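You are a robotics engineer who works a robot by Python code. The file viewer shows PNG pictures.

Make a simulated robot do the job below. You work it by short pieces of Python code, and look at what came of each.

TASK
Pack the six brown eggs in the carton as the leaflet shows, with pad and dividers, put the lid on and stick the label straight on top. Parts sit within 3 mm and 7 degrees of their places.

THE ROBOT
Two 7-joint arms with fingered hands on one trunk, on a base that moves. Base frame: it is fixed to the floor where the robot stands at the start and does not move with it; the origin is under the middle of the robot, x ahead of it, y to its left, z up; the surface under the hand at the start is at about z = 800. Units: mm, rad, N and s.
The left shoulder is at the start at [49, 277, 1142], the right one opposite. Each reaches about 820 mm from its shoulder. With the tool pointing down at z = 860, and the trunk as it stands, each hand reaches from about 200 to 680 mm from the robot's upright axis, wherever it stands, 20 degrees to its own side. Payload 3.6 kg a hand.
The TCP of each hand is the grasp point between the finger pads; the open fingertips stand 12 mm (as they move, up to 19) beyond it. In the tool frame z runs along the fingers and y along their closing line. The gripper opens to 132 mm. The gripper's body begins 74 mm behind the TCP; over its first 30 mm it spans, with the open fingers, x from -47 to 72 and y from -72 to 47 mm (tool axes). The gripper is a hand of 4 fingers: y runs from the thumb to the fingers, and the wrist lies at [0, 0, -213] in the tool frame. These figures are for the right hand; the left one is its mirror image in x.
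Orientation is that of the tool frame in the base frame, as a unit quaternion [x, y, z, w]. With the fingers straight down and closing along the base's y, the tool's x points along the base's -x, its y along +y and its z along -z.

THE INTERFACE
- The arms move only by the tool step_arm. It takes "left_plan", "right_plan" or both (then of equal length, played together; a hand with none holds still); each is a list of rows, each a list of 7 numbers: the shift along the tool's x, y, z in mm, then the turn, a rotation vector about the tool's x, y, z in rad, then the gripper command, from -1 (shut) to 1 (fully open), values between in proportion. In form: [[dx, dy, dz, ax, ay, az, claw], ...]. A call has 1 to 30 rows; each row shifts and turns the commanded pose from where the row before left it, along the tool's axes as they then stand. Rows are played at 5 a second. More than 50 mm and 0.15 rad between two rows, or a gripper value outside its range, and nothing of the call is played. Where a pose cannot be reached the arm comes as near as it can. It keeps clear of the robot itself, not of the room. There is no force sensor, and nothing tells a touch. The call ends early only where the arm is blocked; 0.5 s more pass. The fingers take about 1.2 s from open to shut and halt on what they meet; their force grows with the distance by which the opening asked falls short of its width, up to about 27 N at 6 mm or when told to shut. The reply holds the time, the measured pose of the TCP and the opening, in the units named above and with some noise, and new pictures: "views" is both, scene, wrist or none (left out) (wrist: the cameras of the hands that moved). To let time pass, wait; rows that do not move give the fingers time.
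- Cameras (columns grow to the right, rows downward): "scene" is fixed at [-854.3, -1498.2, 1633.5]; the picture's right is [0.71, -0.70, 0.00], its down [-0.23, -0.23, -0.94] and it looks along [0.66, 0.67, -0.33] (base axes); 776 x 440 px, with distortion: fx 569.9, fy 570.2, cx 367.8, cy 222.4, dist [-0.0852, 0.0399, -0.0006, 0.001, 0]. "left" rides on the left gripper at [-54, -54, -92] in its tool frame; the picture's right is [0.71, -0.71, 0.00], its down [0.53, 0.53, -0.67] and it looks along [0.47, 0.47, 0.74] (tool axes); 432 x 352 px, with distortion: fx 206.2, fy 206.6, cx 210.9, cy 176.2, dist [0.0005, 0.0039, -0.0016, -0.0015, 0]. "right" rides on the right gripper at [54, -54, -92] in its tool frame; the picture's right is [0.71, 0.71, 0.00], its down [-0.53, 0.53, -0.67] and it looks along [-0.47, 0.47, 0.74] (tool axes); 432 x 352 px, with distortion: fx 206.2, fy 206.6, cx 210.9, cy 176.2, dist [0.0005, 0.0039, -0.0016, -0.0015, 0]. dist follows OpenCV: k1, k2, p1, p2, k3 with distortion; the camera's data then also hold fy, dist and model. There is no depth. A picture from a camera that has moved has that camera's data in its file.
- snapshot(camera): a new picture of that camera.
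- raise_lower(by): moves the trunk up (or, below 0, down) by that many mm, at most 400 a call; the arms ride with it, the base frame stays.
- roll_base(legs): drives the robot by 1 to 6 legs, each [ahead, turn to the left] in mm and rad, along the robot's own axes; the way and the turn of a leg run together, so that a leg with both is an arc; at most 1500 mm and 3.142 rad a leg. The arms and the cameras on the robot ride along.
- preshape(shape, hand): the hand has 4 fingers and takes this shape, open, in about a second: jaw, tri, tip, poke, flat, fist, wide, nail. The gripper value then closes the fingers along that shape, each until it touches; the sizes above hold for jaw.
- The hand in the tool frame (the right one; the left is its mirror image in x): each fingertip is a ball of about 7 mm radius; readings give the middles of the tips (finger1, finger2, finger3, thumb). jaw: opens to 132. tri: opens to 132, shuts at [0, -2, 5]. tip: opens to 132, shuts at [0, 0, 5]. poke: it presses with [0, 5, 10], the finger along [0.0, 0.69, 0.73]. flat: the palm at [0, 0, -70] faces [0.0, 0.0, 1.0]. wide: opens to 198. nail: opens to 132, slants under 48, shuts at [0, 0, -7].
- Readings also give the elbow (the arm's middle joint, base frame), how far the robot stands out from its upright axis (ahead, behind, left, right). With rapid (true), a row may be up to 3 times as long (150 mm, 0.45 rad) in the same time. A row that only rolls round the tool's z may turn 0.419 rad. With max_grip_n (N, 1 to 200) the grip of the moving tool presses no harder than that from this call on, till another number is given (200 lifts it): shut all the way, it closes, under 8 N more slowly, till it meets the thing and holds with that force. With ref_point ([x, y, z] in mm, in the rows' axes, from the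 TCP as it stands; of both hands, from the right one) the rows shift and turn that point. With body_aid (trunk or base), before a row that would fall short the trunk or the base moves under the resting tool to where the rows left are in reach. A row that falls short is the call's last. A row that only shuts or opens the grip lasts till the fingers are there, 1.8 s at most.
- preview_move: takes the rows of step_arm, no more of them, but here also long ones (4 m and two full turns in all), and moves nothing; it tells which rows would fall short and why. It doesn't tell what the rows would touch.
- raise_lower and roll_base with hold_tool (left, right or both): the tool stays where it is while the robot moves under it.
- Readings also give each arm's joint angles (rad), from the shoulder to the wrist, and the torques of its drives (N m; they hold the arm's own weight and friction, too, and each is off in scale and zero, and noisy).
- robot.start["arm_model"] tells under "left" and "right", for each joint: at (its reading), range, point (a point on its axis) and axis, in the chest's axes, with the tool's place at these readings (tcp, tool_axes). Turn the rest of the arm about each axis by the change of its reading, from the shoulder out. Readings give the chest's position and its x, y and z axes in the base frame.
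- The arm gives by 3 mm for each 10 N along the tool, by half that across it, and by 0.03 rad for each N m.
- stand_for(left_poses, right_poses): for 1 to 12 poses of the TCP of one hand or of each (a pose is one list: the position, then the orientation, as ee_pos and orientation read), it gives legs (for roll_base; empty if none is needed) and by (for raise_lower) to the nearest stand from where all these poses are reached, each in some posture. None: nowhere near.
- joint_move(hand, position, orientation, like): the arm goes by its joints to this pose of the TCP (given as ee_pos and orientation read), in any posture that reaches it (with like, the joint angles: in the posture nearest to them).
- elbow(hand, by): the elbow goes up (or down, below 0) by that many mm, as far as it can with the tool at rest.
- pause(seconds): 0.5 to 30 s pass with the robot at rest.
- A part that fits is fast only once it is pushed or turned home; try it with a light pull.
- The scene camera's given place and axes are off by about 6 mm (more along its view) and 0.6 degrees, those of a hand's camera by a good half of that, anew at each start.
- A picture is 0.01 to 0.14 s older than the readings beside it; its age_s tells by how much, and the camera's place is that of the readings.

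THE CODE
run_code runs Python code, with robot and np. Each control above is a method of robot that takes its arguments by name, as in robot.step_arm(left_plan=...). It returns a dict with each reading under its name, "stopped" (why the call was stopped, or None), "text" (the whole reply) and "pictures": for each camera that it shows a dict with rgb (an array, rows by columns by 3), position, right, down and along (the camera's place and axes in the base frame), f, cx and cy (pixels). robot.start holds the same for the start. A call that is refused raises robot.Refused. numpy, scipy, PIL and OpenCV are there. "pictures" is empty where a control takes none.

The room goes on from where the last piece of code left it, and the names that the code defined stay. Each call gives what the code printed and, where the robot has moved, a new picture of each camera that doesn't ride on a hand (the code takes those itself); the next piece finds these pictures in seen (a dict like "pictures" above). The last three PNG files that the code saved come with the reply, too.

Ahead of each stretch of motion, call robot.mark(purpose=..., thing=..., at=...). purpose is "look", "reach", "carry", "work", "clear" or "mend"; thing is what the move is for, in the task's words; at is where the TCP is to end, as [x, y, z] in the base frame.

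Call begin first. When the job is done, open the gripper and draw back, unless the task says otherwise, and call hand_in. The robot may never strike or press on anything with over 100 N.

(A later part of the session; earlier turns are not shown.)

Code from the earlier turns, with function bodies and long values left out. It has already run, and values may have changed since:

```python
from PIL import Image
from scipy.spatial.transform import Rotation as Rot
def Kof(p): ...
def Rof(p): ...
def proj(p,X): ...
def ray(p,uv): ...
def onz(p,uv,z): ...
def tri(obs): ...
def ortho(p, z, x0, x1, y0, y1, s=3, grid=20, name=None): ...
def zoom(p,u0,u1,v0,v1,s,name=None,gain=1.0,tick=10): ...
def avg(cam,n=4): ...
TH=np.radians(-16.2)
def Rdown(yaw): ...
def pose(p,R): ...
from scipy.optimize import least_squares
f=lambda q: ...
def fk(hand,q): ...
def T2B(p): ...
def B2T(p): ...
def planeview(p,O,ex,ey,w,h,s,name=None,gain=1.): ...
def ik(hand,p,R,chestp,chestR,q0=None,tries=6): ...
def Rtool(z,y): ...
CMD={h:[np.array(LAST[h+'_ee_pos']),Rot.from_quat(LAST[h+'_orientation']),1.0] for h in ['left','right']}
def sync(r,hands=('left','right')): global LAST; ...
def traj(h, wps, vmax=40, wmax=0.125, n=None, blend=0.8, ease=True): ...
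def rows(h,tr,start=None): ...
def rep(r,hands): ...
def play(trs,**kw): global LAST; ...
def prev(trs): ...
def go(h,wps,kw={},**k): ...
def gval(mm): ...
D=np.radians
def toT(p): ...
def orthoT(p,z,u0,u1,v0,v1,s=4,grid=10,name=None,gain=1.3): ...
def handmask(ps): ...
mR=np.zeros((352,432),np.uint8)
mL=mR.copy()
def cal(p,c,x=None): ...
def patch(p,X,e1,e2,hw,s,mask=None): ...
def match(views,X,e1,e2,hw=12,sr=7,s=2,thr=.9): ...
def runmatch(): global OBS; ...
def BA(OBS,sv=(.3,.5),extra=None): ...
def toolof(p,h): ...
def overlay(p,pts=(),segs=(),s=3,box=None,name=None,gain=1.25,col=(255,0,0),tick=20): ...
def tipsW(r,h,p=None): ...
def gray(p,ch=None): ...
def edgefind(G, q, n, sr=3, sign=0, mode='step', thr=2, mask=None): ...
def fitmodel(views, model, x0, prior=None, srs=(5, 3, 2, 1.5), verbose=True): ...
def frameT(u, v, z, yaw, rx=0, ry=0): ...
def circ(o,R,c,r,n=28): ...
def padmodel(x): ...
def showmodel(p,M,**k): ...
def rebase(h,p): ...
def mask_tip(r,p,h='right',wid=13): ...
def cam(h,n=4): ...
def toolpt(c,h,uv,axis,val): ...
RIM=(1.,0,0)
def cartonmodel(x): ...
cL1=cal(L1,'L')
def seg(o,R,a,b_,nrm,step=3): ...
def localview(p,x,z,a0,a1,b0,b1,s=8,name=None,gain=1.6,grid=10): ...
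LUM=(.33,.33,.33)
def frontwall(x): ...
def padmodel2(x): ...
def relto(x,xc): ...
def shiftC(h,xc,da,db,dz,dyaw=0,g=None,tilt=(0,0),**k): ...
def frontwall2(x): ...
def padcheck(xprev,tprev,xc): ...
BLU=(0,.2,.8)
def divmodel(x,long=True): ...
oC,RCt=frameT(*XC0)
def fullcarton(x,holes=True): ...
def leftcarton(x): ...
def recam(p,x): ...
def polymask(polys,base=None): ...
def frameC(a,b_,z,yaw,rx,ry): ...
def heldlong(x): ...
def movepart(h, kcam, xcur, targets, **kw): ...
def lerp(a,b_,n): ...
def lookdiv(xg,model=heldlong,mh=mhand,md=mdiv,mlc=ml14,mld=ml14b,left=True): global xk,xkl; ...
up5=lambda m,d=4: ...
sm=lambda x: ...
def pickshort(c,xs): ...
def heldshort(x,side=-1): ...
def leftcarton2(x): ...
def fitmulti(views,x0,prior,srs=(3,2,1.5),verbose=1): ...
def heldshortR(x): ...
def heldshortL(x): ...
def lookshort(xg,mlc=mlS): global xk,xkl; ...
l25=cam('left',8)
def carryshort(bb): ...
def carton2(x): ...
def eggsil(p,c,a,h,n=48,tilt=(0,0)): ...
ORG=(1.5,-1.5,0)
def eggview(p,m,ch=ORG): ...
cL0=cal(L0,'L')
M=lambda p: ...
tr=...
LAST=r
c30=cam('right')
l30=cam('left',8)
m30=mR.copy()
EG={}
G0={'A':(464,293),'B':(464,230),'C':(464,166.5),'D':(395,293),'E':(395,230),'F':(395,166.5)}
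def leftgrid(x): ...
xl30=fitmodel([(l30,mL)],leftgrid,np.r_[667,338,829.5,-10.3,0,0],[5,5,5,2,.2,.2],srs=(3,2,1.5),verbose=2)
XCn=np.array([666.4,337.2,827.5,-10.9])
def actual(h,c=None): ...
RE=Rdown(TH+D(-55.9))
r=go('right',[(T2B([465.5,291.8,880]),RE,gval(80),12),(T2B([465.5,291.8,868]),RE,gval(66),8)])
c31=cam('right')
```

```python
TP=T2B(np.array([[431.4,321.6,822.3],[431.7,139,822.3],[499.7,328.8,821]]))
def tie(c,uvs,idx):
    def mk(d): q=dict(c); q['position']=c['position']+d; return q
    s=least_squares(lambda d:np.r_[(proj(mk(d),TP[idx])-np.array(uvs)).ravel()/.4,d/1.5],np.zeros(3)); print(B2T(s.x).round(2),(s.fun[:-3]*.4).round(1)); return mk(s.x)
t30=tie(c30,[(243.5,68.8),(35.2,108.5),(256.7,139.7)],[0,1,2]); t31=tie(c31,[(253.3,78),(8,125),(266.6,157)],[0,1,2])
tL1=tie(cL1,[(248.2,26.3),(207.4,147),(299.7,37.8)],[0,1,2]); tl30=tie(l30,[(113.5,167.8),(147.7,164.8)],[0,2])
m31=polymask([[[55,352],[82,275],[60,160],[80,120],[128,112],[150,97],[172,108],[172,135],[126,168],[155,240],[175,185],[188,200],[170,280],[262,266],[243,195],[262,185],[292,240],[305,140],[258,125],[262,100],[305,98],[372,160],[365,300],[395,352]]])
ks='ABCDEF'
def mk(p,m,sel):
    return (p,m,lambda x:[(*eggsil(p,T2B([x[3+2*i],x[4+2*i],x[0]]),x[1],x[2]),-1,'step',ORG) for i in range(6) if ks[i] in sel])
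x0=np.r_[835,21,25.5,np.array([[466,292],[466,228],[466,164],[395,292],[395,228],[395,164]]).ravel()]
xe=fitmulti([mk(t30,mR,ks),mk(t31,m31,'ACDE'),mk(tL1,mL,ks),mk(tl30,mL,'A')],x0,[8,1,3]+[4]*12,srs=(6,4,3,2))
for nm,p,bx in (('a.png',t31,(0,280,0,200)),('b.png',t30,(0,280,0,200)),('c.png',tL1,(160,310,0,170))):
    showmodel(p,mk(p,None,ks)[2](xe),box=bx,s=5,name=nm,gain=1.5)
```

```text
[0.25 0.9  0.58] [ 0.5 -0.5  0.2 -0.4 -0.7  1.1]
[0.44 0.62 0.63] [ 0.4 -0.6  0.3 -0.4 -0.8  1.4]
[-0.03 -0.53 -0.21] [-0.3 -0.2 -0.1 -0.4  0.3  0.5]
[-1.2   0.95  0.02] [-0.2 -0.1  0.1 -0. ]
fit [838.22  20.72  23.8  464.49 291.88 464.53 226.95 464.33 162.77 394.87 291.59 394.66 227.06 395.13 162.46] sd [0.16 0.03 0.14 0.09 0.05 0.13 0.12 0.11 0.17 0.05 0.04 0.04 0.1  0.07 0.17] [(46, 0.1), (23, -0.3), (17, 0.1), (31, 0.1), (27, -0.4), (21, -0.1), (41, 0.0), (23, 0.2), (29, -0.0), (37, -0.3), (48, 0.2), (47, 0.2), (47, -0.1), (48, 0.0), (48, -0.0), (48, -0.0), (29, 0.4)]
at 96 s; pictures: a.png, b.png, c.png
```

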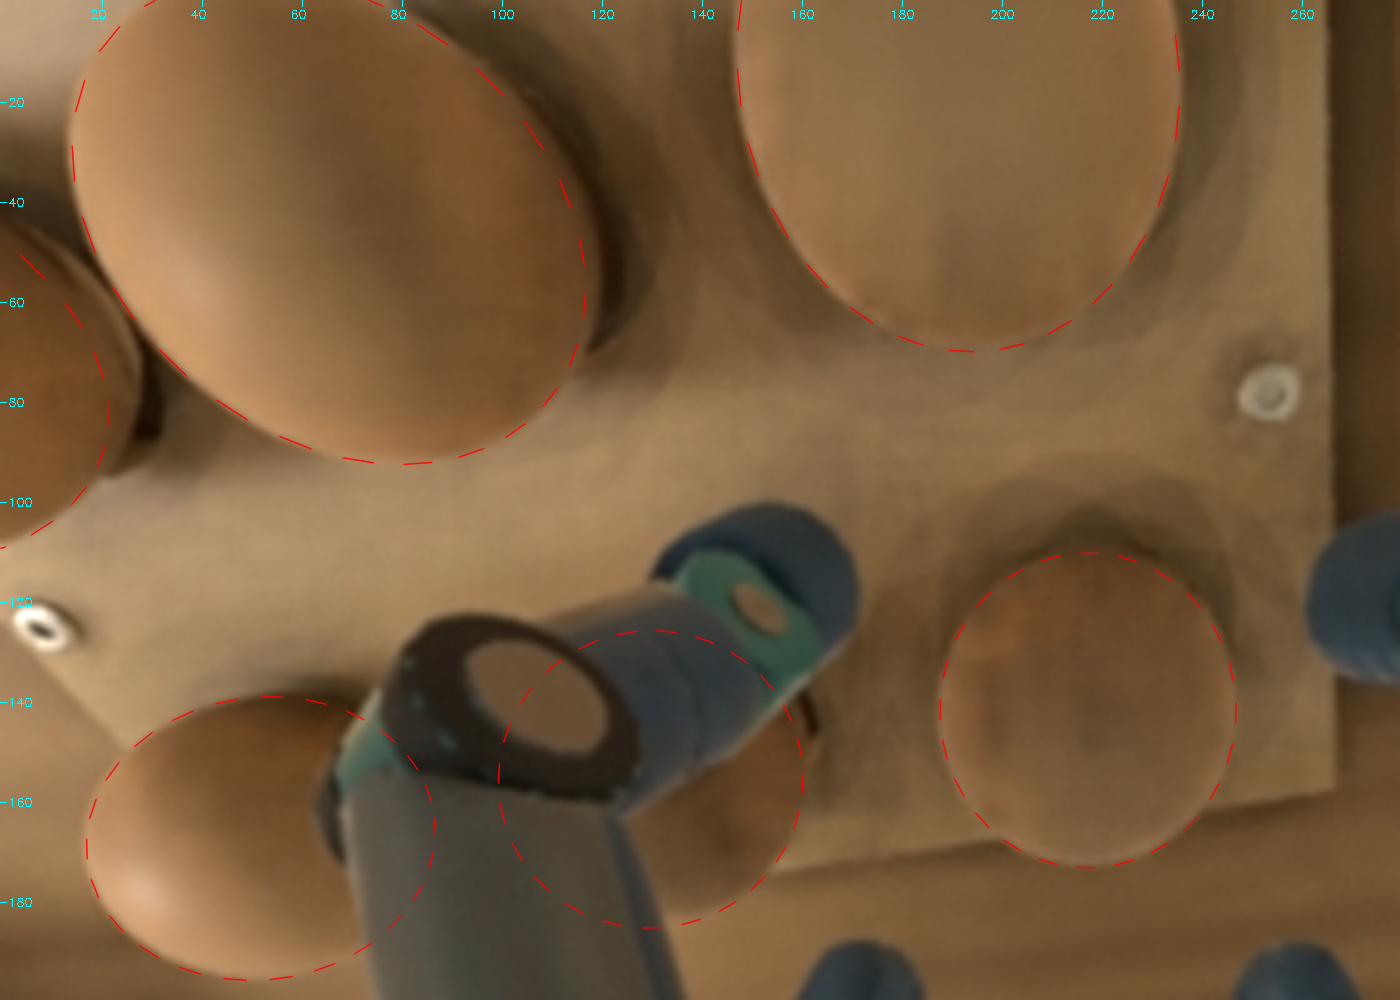

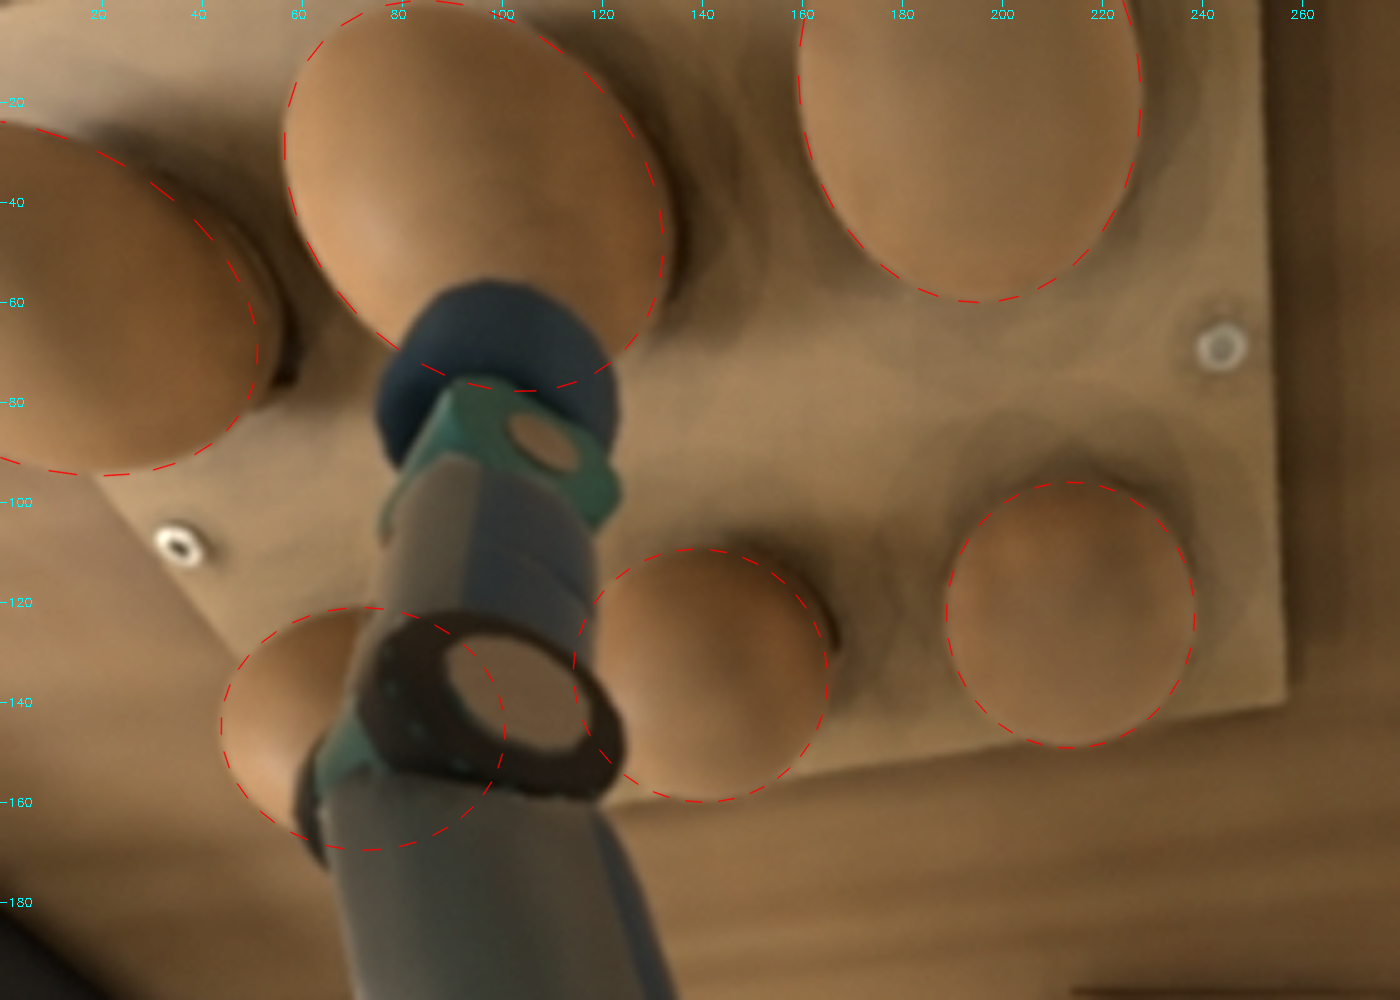

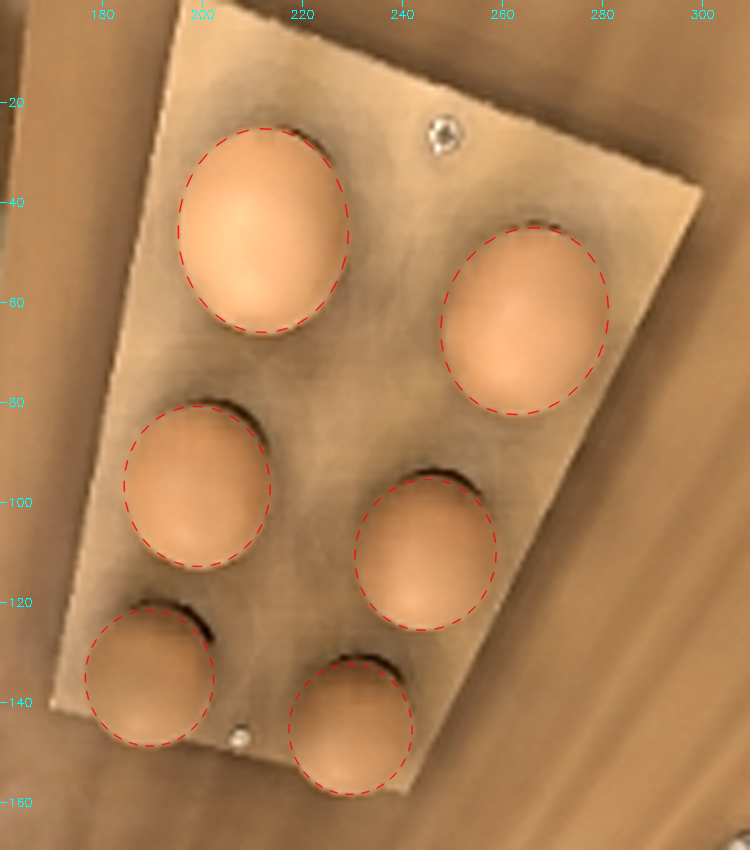

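```python
EP={k:xe[3+2*i:5+2*i] for i,k in enumerate(ks)}
CMD['right'][0]=toolof(c31['raw'],'right')[0]+T2B([.44,.62,.63])
r=go('right',[(T2B([*EP['A'],846]),RE,gval(56))],vmax=10,kw=dict(max_grip_n=5)); print(r['right_fingertips'])
r=go('right',[(None,None,-1.)],n=1); print(r['right_fingertips'])
c32=cam('right'); zoom(c32,100,330,60,260,5,'a.png',1.4,20)
```

```text
right t 97.1 T [465.4 291.6 845.2] err [ 0.9 -0.3 -0.8] rot [-0.1 -0.1 -0.1] gap 54.0 q [1.265, 0.559, -1.292, 2.154, 1.306, -1.618, 1.23] elbow [ 507.    7. 1055.]
[[29.7, 0.2, 4.3], [-0.2, 30.0, 4.4], [-29.8, 0.2, 3.7], [-0.4, -33.1, 3.7]]
right t 98.4 T [465.3 292.  845.5] err [ 0.8  0.1 -0.5] rot [-0.2 -0.2 -0.1] gap 34.5 q [1.265, 0.557, -1.292, 2.154, 1.306, -1.618, 1.232] elbow [ 507.    7. 1055.]
[[26.6, 0.5, 6.8], [0.1, 26.4, 5.1], [-23.6, -1.1, 4.8], [-0.1, -23.6, 6.4]]
at 98 s; pictures: scene, a.png
```

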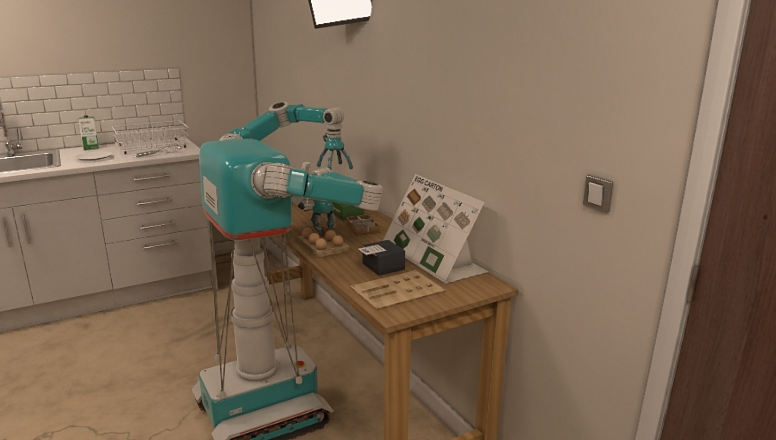

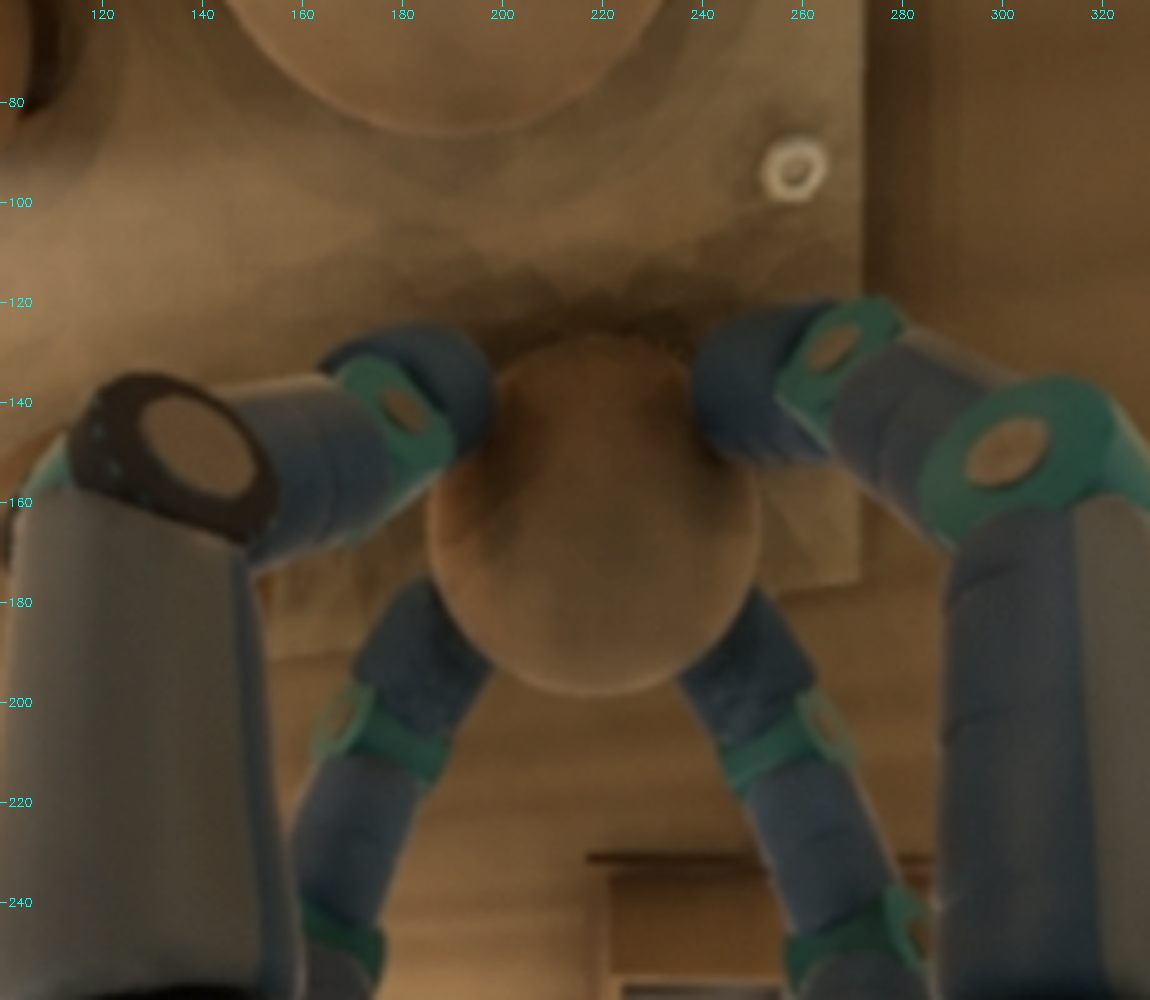

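```python
def cell(a,b_,z):
    o,R=frameT(*XCn[:4]); return o+R.apply([a,b_,z])
robot.mark(purpose='carry',thing='egg 1',at=[float(x) for x in cell(24.3,48.6,13)])
r=go('right',[(CMD['right'][0]+[0,0,32],None,None)],vmax=12); print(r['right_fingertips'])
c33=cam('right')
mE=polymask([[[55,352],[95,200],[98,160],[122,130],[165,128],[182,120],[200,128],[201,143],[192,158],[183,160],[155,178],[158,225],[168,185],[186,170],[203,194],[185,280],[250,280],[231,196],[251,172],[285,225],[283,165],[262,156],[243,155],[235,140],[242,122],[278,115],[330,135],[360,300],[395,352]]])
def eggin(c,ch=ORG):
    t=B2T(toolof(c['raw'],'right')[0])
    x=fitmulti([eggview(c,mE,ch)],np.r_[t+[1,0,-9],20.7,26],[3,3,3,.05,1],srs=(5,3,2))
    print('egg-tool',(x[:3]-t).round(1)); return x,t
xg,tg=eggin(c33)
showmodel(c33,[eggsil(c33,T2B(xg[:3]),xg[3],xg[4])],box=(100,330,60,260),s=5,name='a.png',gain=1.4)
```

```text
right t 99.7 T [466.1 292.9 878.4] err [1.6 1.  0.4] rot [-0.2 -0.2 -0.1] gap 35.1 q [1.318, 0.567, -1.229, 2.173, 1.391, -1.656, 1.248] elbow [ 513.    8. 1074.]
[[26.6, -0.7, 5.6], [0.0, 25.0, 5.1], [-23.6, -1.1, 4.8], [-0.1, -23.6, 6.4]]
fit [465.11 294.06 870.12  20.7   26.15] sd [1.28 0.23 2.41 0.05 0.96] [(11, -0.0)]
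egg-tool [ 0.6  1.5 -8.6]
at 100 s; pictures: scene, a.png
```

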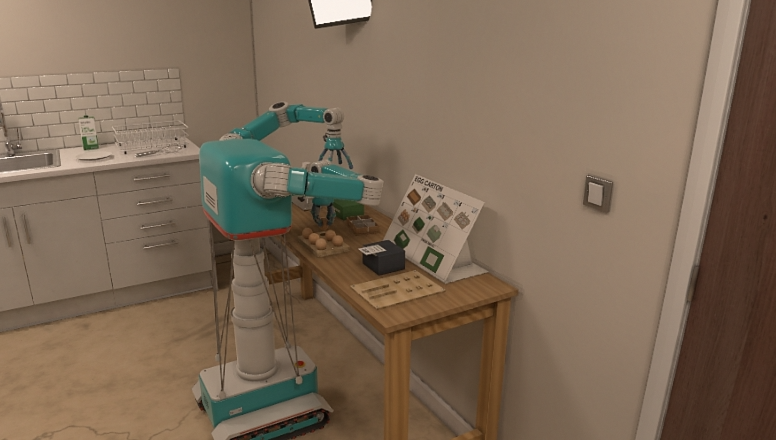

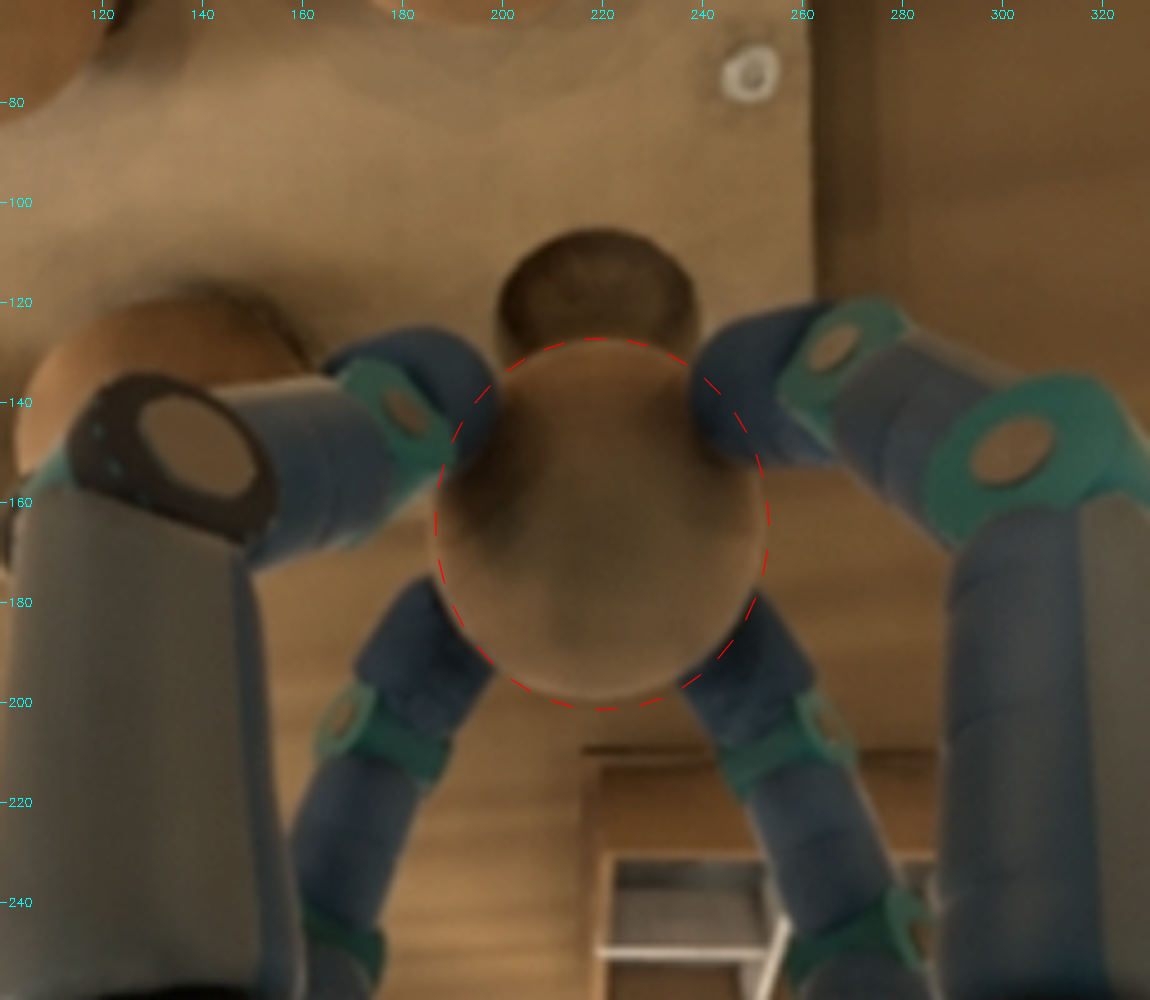

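```python
CMD['right'][0]=actual('right',c33)
tr=traj('right',[(T2B([520,310,885]),None,None),(cell(22,47.6,50),None,None),(cell(24.3,47.6,38),None,None,12)],vmax=36,blend=1.1)
r=play({'right':tr}); print(r['right_fingertips'])
c34=cam('right'); l34=cam('left',8)
def gridmodel(x):
    # top faces of rim and dividers, both edges, for the close camera
    o,R=frameT(*x[:6]); M=[]; pt=48.6
    for a0,ch,w in ((-pt,RIM,1.5),(0,BLU,1.35),(pt,RIM,1.5)):
        for a,b_ in [(-69,-29),(-20,20),(29,69)]:
            if a0<=0:
                for s_ in (-1,1):
                    if a0<0 and s_<0: continue
                    M.append((*seg(o,R,[a0+s_*w,a,0],[a0+s_*w,b_,0],[s_,0,0],-10),-1,'step',ch))
            else: M.append((*seg(o,R,[a0,a,0],[a0,b_,0],[1,0,0],-10),1,'ridge',ch))
    for b0,ch,w in ((-1.5*pt,RIM,1.5),(-pt/2,BLU,1.35),(pt/2,BLU,1.35),(1.5*pt,RIM,1.5)):
        for a,b_ in [(-44,-5),(5,44)]:
            for s_ in (-1,1): M.append((*seg(o,R,[a,b0+s_*w,0],[b_,b0+s_*w,0],[0,s_,0],-10),-1,'step',ch))
    return M
mEE=polymask([[[183,140],[200,124],[238,124],[255,150],[255,185],[235,203],[200,203],[182,180]]],mE)
xk=fitmodel([(c34,mEE)],gridmodel,np.r_[XCn,0,0],[4,4,3,2,.2,.2],srs=(6,4,3,2),verbose=2)
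showmodel(c34,gridmodel(xk),name='a.png',gain=1.5); zoom(l34,185,295,105,215,10,'b.png',1.5,10)
t34=B2T(toolof(c34['raw'],'right')[0]); print(relto(np.r_[t34,0],xk))
```

```text
right t 102.4 T [700.6 379.6 864.1] err [ 1.3  0.3 -1.4] rot [-0.2 -0.2  0.1] gap 35.2 q [1.51, 0.133, -1.222, 0.836, 1.412, -1.522, 0.393] elbow [ 517.  154. 1097.]
[[26.6, -0.7, 5.6], [0.0, 25.0, 5.1], [-23.6, -1.1, 4.8], [0.1, -24.0, 4.7]]
fit [667.22 336.66 829.22 -10.55   0.59  -0.2 ] med 0.17 [(7, 0.4), (10, 0.3), (10, 0.1), (10, 0.1), (10, -0.5), (10, 0.1), (10, -0.4), (10, -0.1), (10, -0.3), (5, 0.5), (1, 0.5), 0, (4, 0.1), (6, -0.0), (10, -0.0), (10, 0.0), (10, 0.5), (10, -0.8), (5, 0.1), (4, -0.3), (10, -0.2), (10, 0.1), (1, -0.2), (2, 0.1), (10, 0.0), (10, 0.1), (1, -0.1), (1, 0.4)]
[24.42873277 47.83881647 35.74481966 10.54930069]
at 102 s; pictures: scene, a.png, b.png
```

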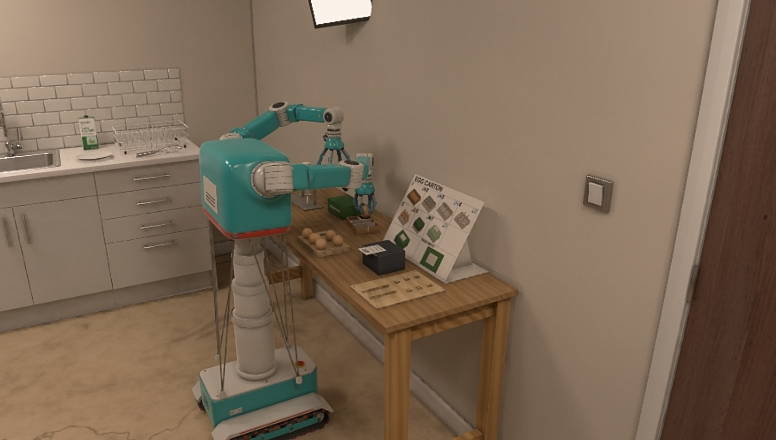

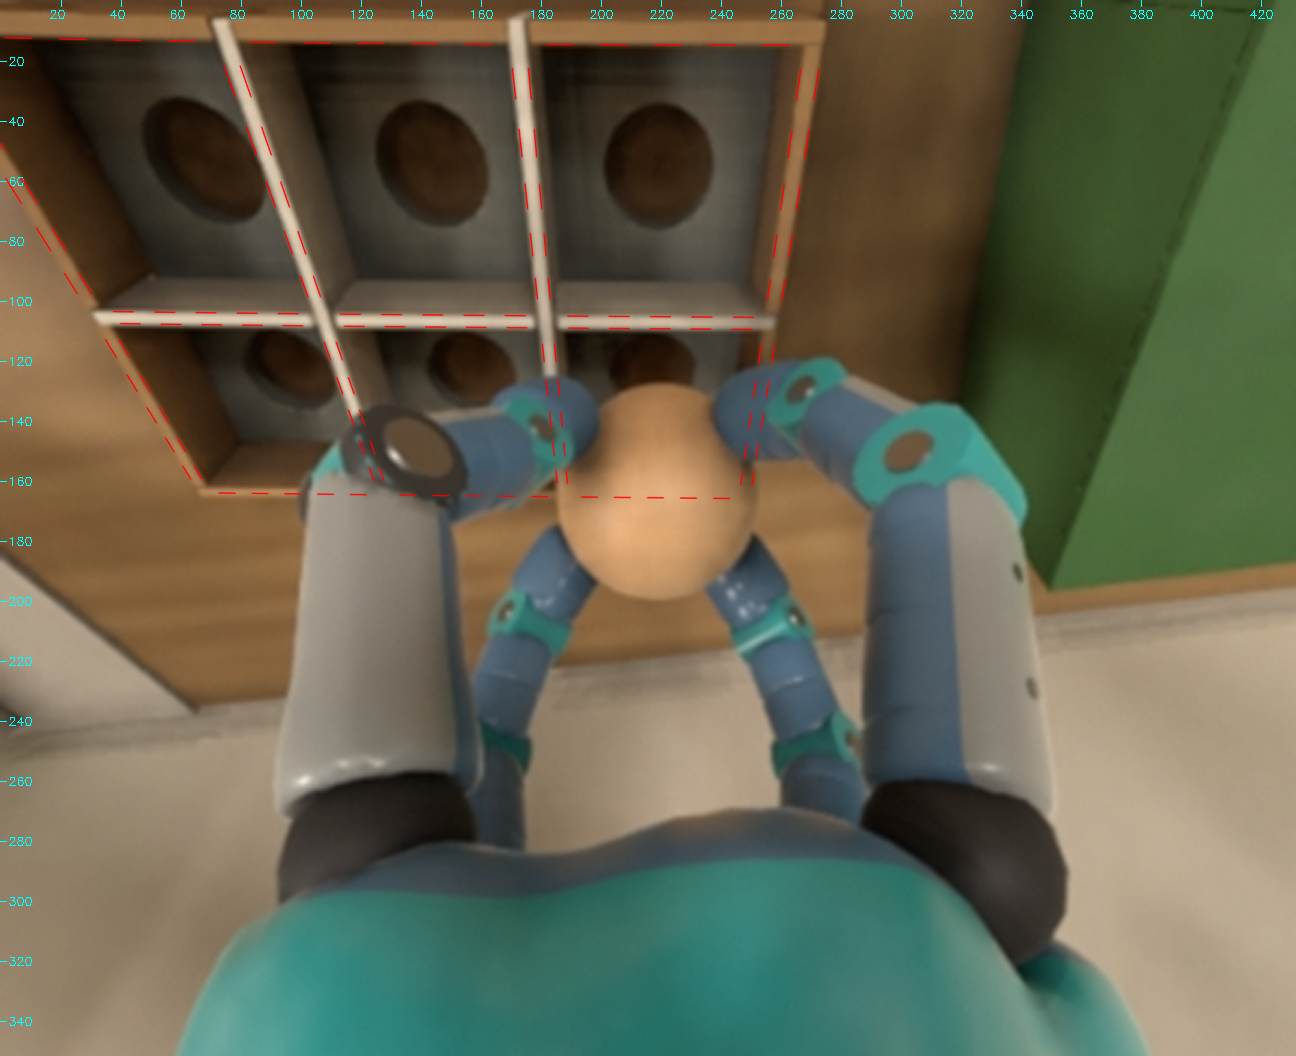

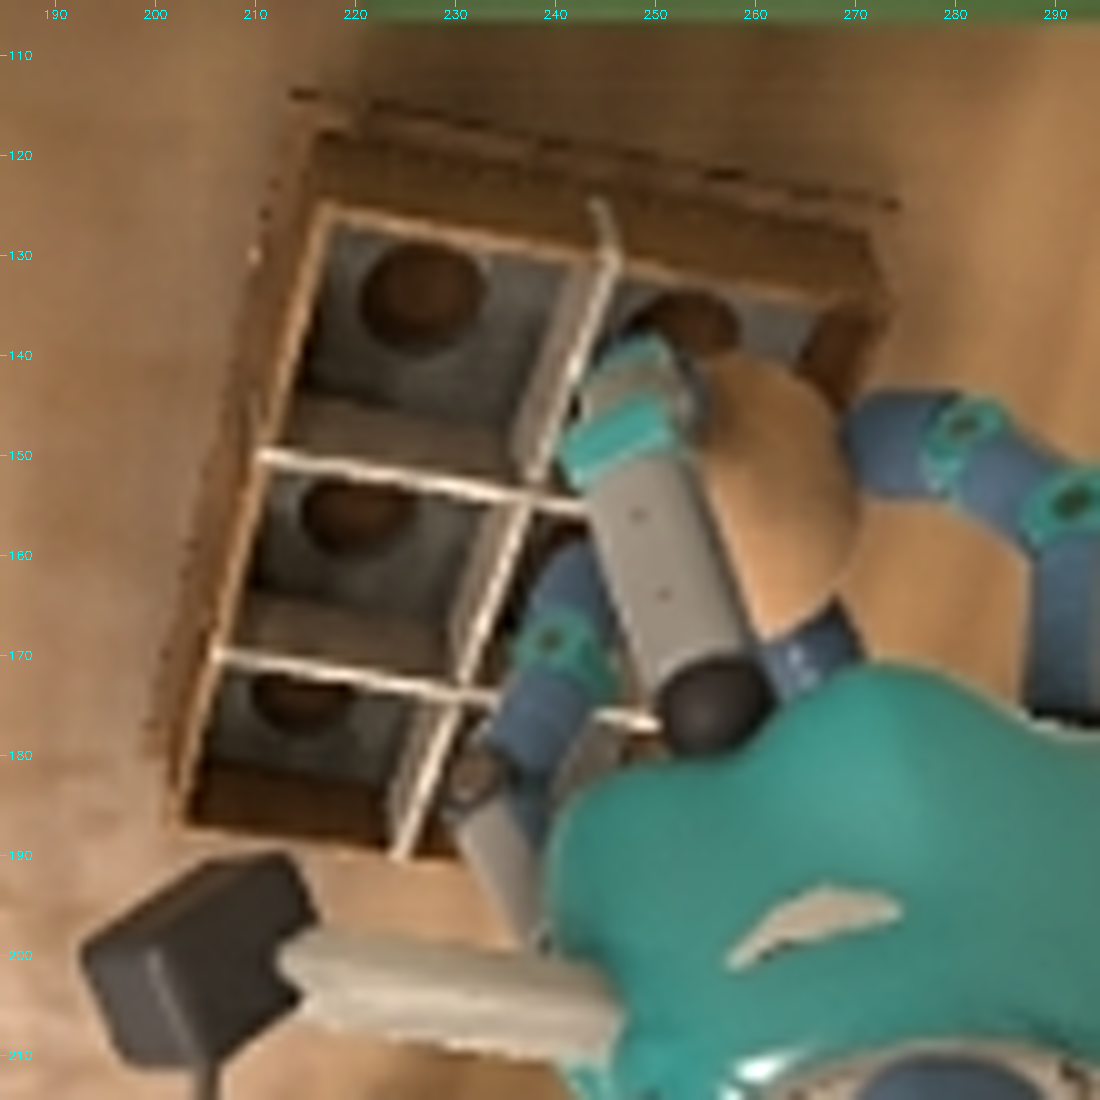

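```python
k34=recam(c34,xk)
ml34=polymask([[[238,135],[255,135],[275,135],[300,140],[300,352],[180,352],[190,188],[226,185],[232,160],[240,155]]])
xkl=fitmodel([(l34,ml34)],leftgrid,xl30,[5,5,5,2,.2,.2],srs=(3,2,1.5)); kl34=recam(l34,xkl)
mle=polymask([[[238,130],[256,130],[256,150],[262,172],[230,200]],[[267,140],[300,140],[300,157],[267,156]],[[255,168],[268,162],[275,172],[260,180]]])
mE2=polymask([[[55,352],[95,200],[98,160],[122,130],[165,128],[182,120],[200,128],[201,143],[192,158],[183,160],[155,178],[158,225],[185,280],[250,280],[285,225],[283,165],[262,156],[243,155],[235,140],[242,122],[278,115],[330,135],[360,300],[395,352]]])
def eggC(p,m,ch): return (p,m,lambda x:[(*eggsil(p,oC+RCt.apply(x[:3]),x[3],x[4],64),-1,'step',ch)])
RED=(1.,0,-.3)
xg=fitmulti([eggC(k34,mE2,RED),eggC(kl34,mle,RED)],[24.4,48.8,26.7,20.7,26],[3,3,3,.5,1.5],srs=(3,2,1.5))
showmodel(k34,eggC(k34,None,RED)[2](xg),box=(160,280,100,220),s=7,name='a.png',gain=1.4)
showmodel(kl34,eggC(kl34,None,RED)[2](xg),box=(230,290,125,185),s=12,name='b.png',gain=1.4)
print('egg-tool',xg[:3]-relto(np.r_[t34,0],xk)[:3])
```

```text
fit [666.11 336.74 828.78 -10.93   0.05   0.16] med 0.08 88
fit [26.   48.77 25.21 21.54 24.51] sd [0.24 0.06 0.3  0.09 0.22] [(41, 0.0), (8, -0.2)]
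egg-tool [  1.5694623    0.92807601 -10.52992844]
at 102 s; pictures: a.png, b.png
```

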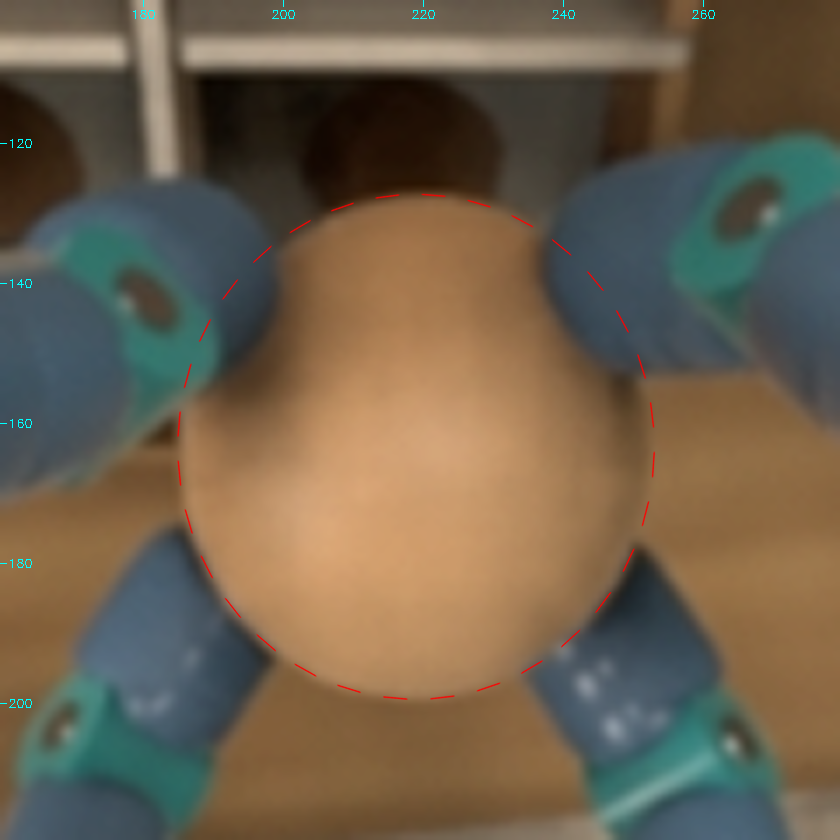

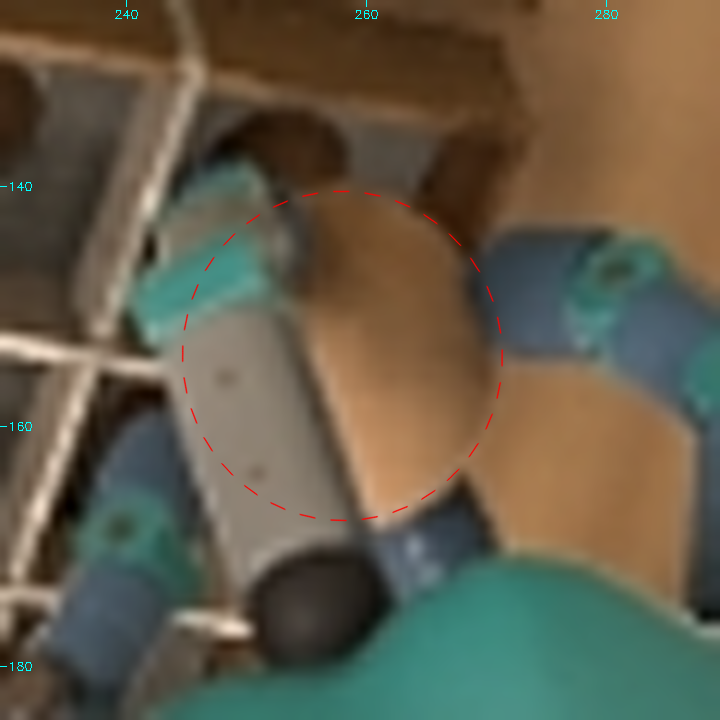

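```python
XCn=np.array([666.5,336.9,828,-10.8])
r=shiftC('right',np.r_[XCn,0,0],-.9,-.1,-22.9,0,vmax=7); print(r['right_fingertips'])
c35=cam('right')
robot.mark(purpose='clear',thing='egg 1',at=[float(x) for x in CMD['right'][0]+[0,0,40]])
r=go('right',[(None,None,gval(50))],n=1); print(r['right_fingertips'])
c36=cam('right'); l36=cam('left',8)
Image.fromarray(np.hstack([zoom(c,130,310,70,240,4,None,1.4,20) for c in (c35,c36)])).save('a.png'); zoom(l36,185,295,105,215,10,'b.png',1.5,10)
```

```text
right t 103.9 T [698.9 378.4 841.4] err [ 0.5 -1.  -1.2] rot [-0.2 -0.2 -0.1] gap 35.5 q [1.475, 0.119, -1.234, 0.82, 1.389, -1.492, 0.386] elbow [ 514.  154. 1086.]
[[26.6, -0.7, 5.6], [0.0, 25.0, 5.1], [-23.6, -1.1, 4.8], [0.1, -24.0, 4.7]]
right t 105.2 T [698.8 378.4 841.5] err [ 0.4 -1.  -1.1] rot [-0.2 -0.2 -0.1] gap 51.7 q [1.473, 0.119, -1.234, 0.822, 1.389, -1.492, 0.386] elbow [ 514.  154. 1086.]
[[31.7, 0.2, 5.4], [0.6, 33.1, 5.1], [-31.2, -0.1, 5.4], [0.1, -33.0, 5.0]]
at 105 s; pictures: scene, a.png, b.png
```

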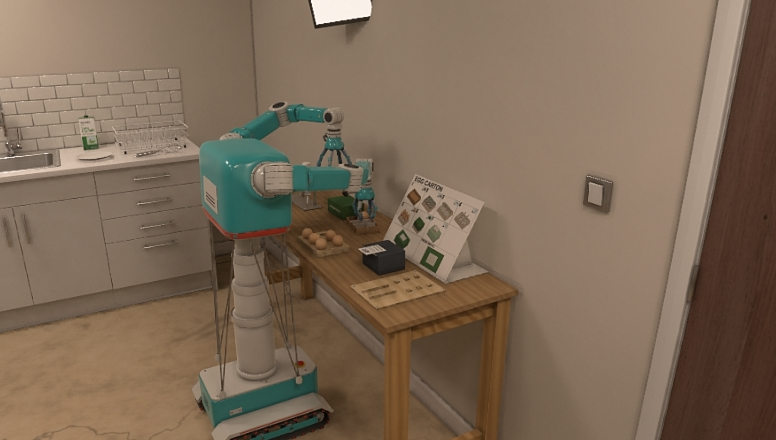

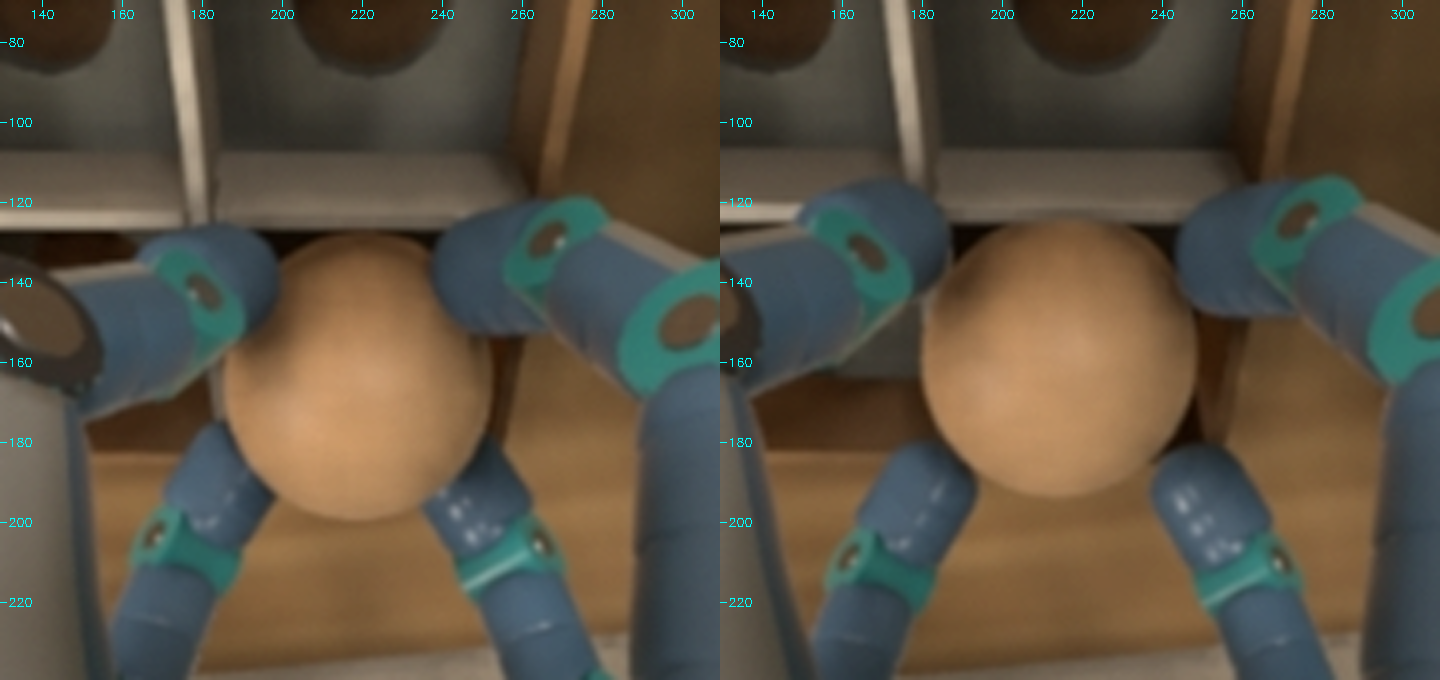

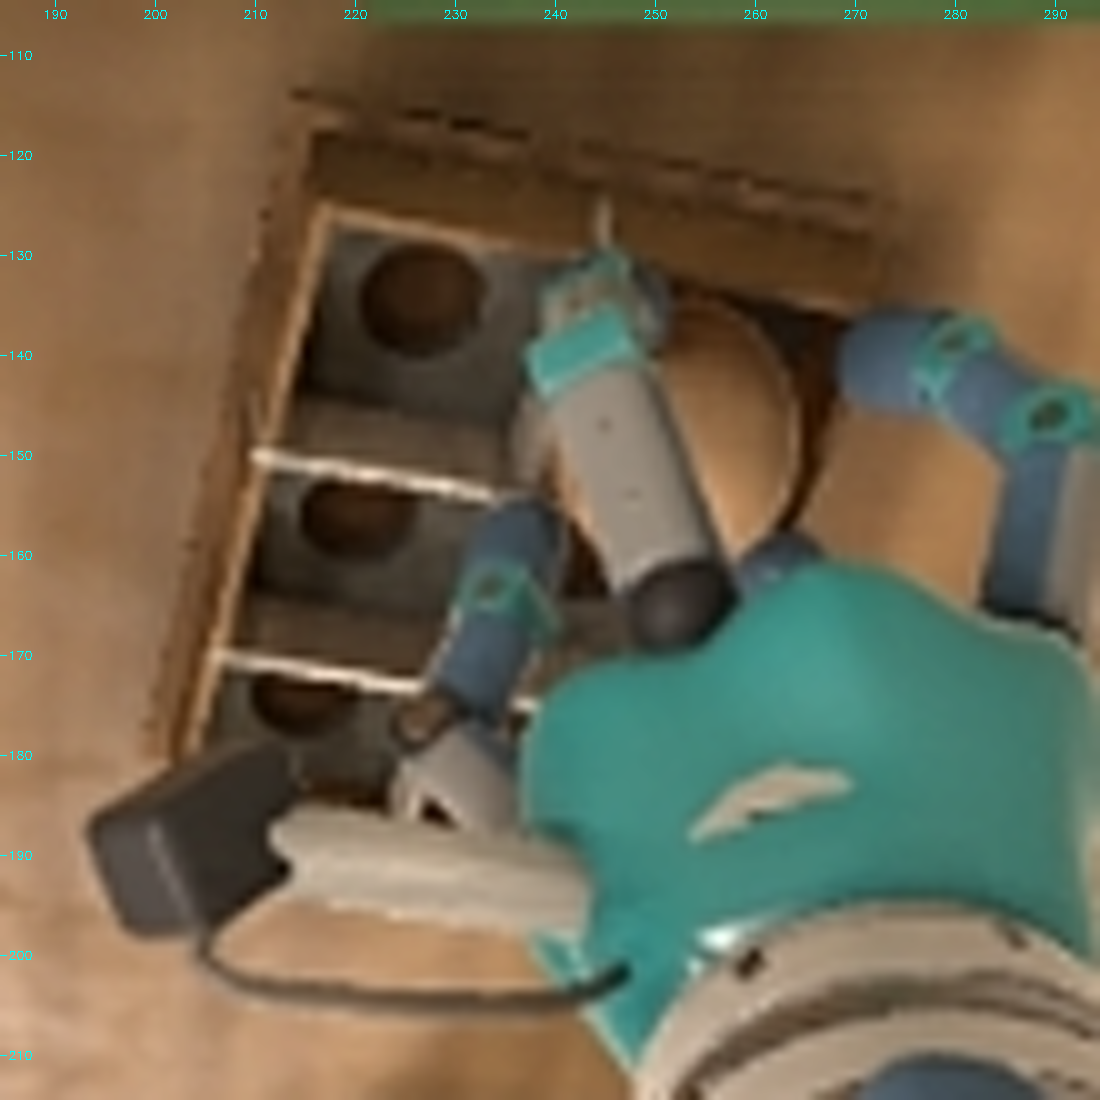

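```python
r=go('right',[(CMD['right'][0]+[0,0,38],None,gval(56))],vmax=16)
c37=cam('right',6); l37=cam('left',8)
mO=polymask([[[55,352],[88,200],[92,160],[110,125],[150,118],[172,108],[188,118],[188,140],[175,152],[145,175],[158,225],[168,190],[182,177],[197,190],[180,280],[255,280],[235,190],[250,177],[287,225],[290,160],[268,148],[250,145],[244,128],[255,112],[288,108],[335,130],[360,300],[395,352]]])
mEgg=polymask([[[185,90],[255,90],[255,170],[185,170]]],mO)
xk=fitmodel([(c37,mEgg)],gridmodel,np.r_[XCn,0,0],[4,4,3,2,.2,.2],srs=(6,4,3,2),verbose=1)
k37=recam(c37,xk)
zoom(k37,140,300,60,200,8,'a.png',1.4,10); zoom(l37,215,285,115,185,14,'b.png',1.5,10)
```

```text
right t 106.4 T [699.7 378.1 880. ] err [ 1.3 -1.3 -0.6] rot [-0.2 -0.2 -0.1] gap 55.5 q [1.522, 0.152, -1.194, 0.866, 1.408, -1.557, 0.405] elbow [ 520.  152. 1102.]
fit [666.76 336.28 827.8  -10.74  -0.06   0.06] med 0.16 179
at 106 s; pictures: scene, a.png, b.png
```

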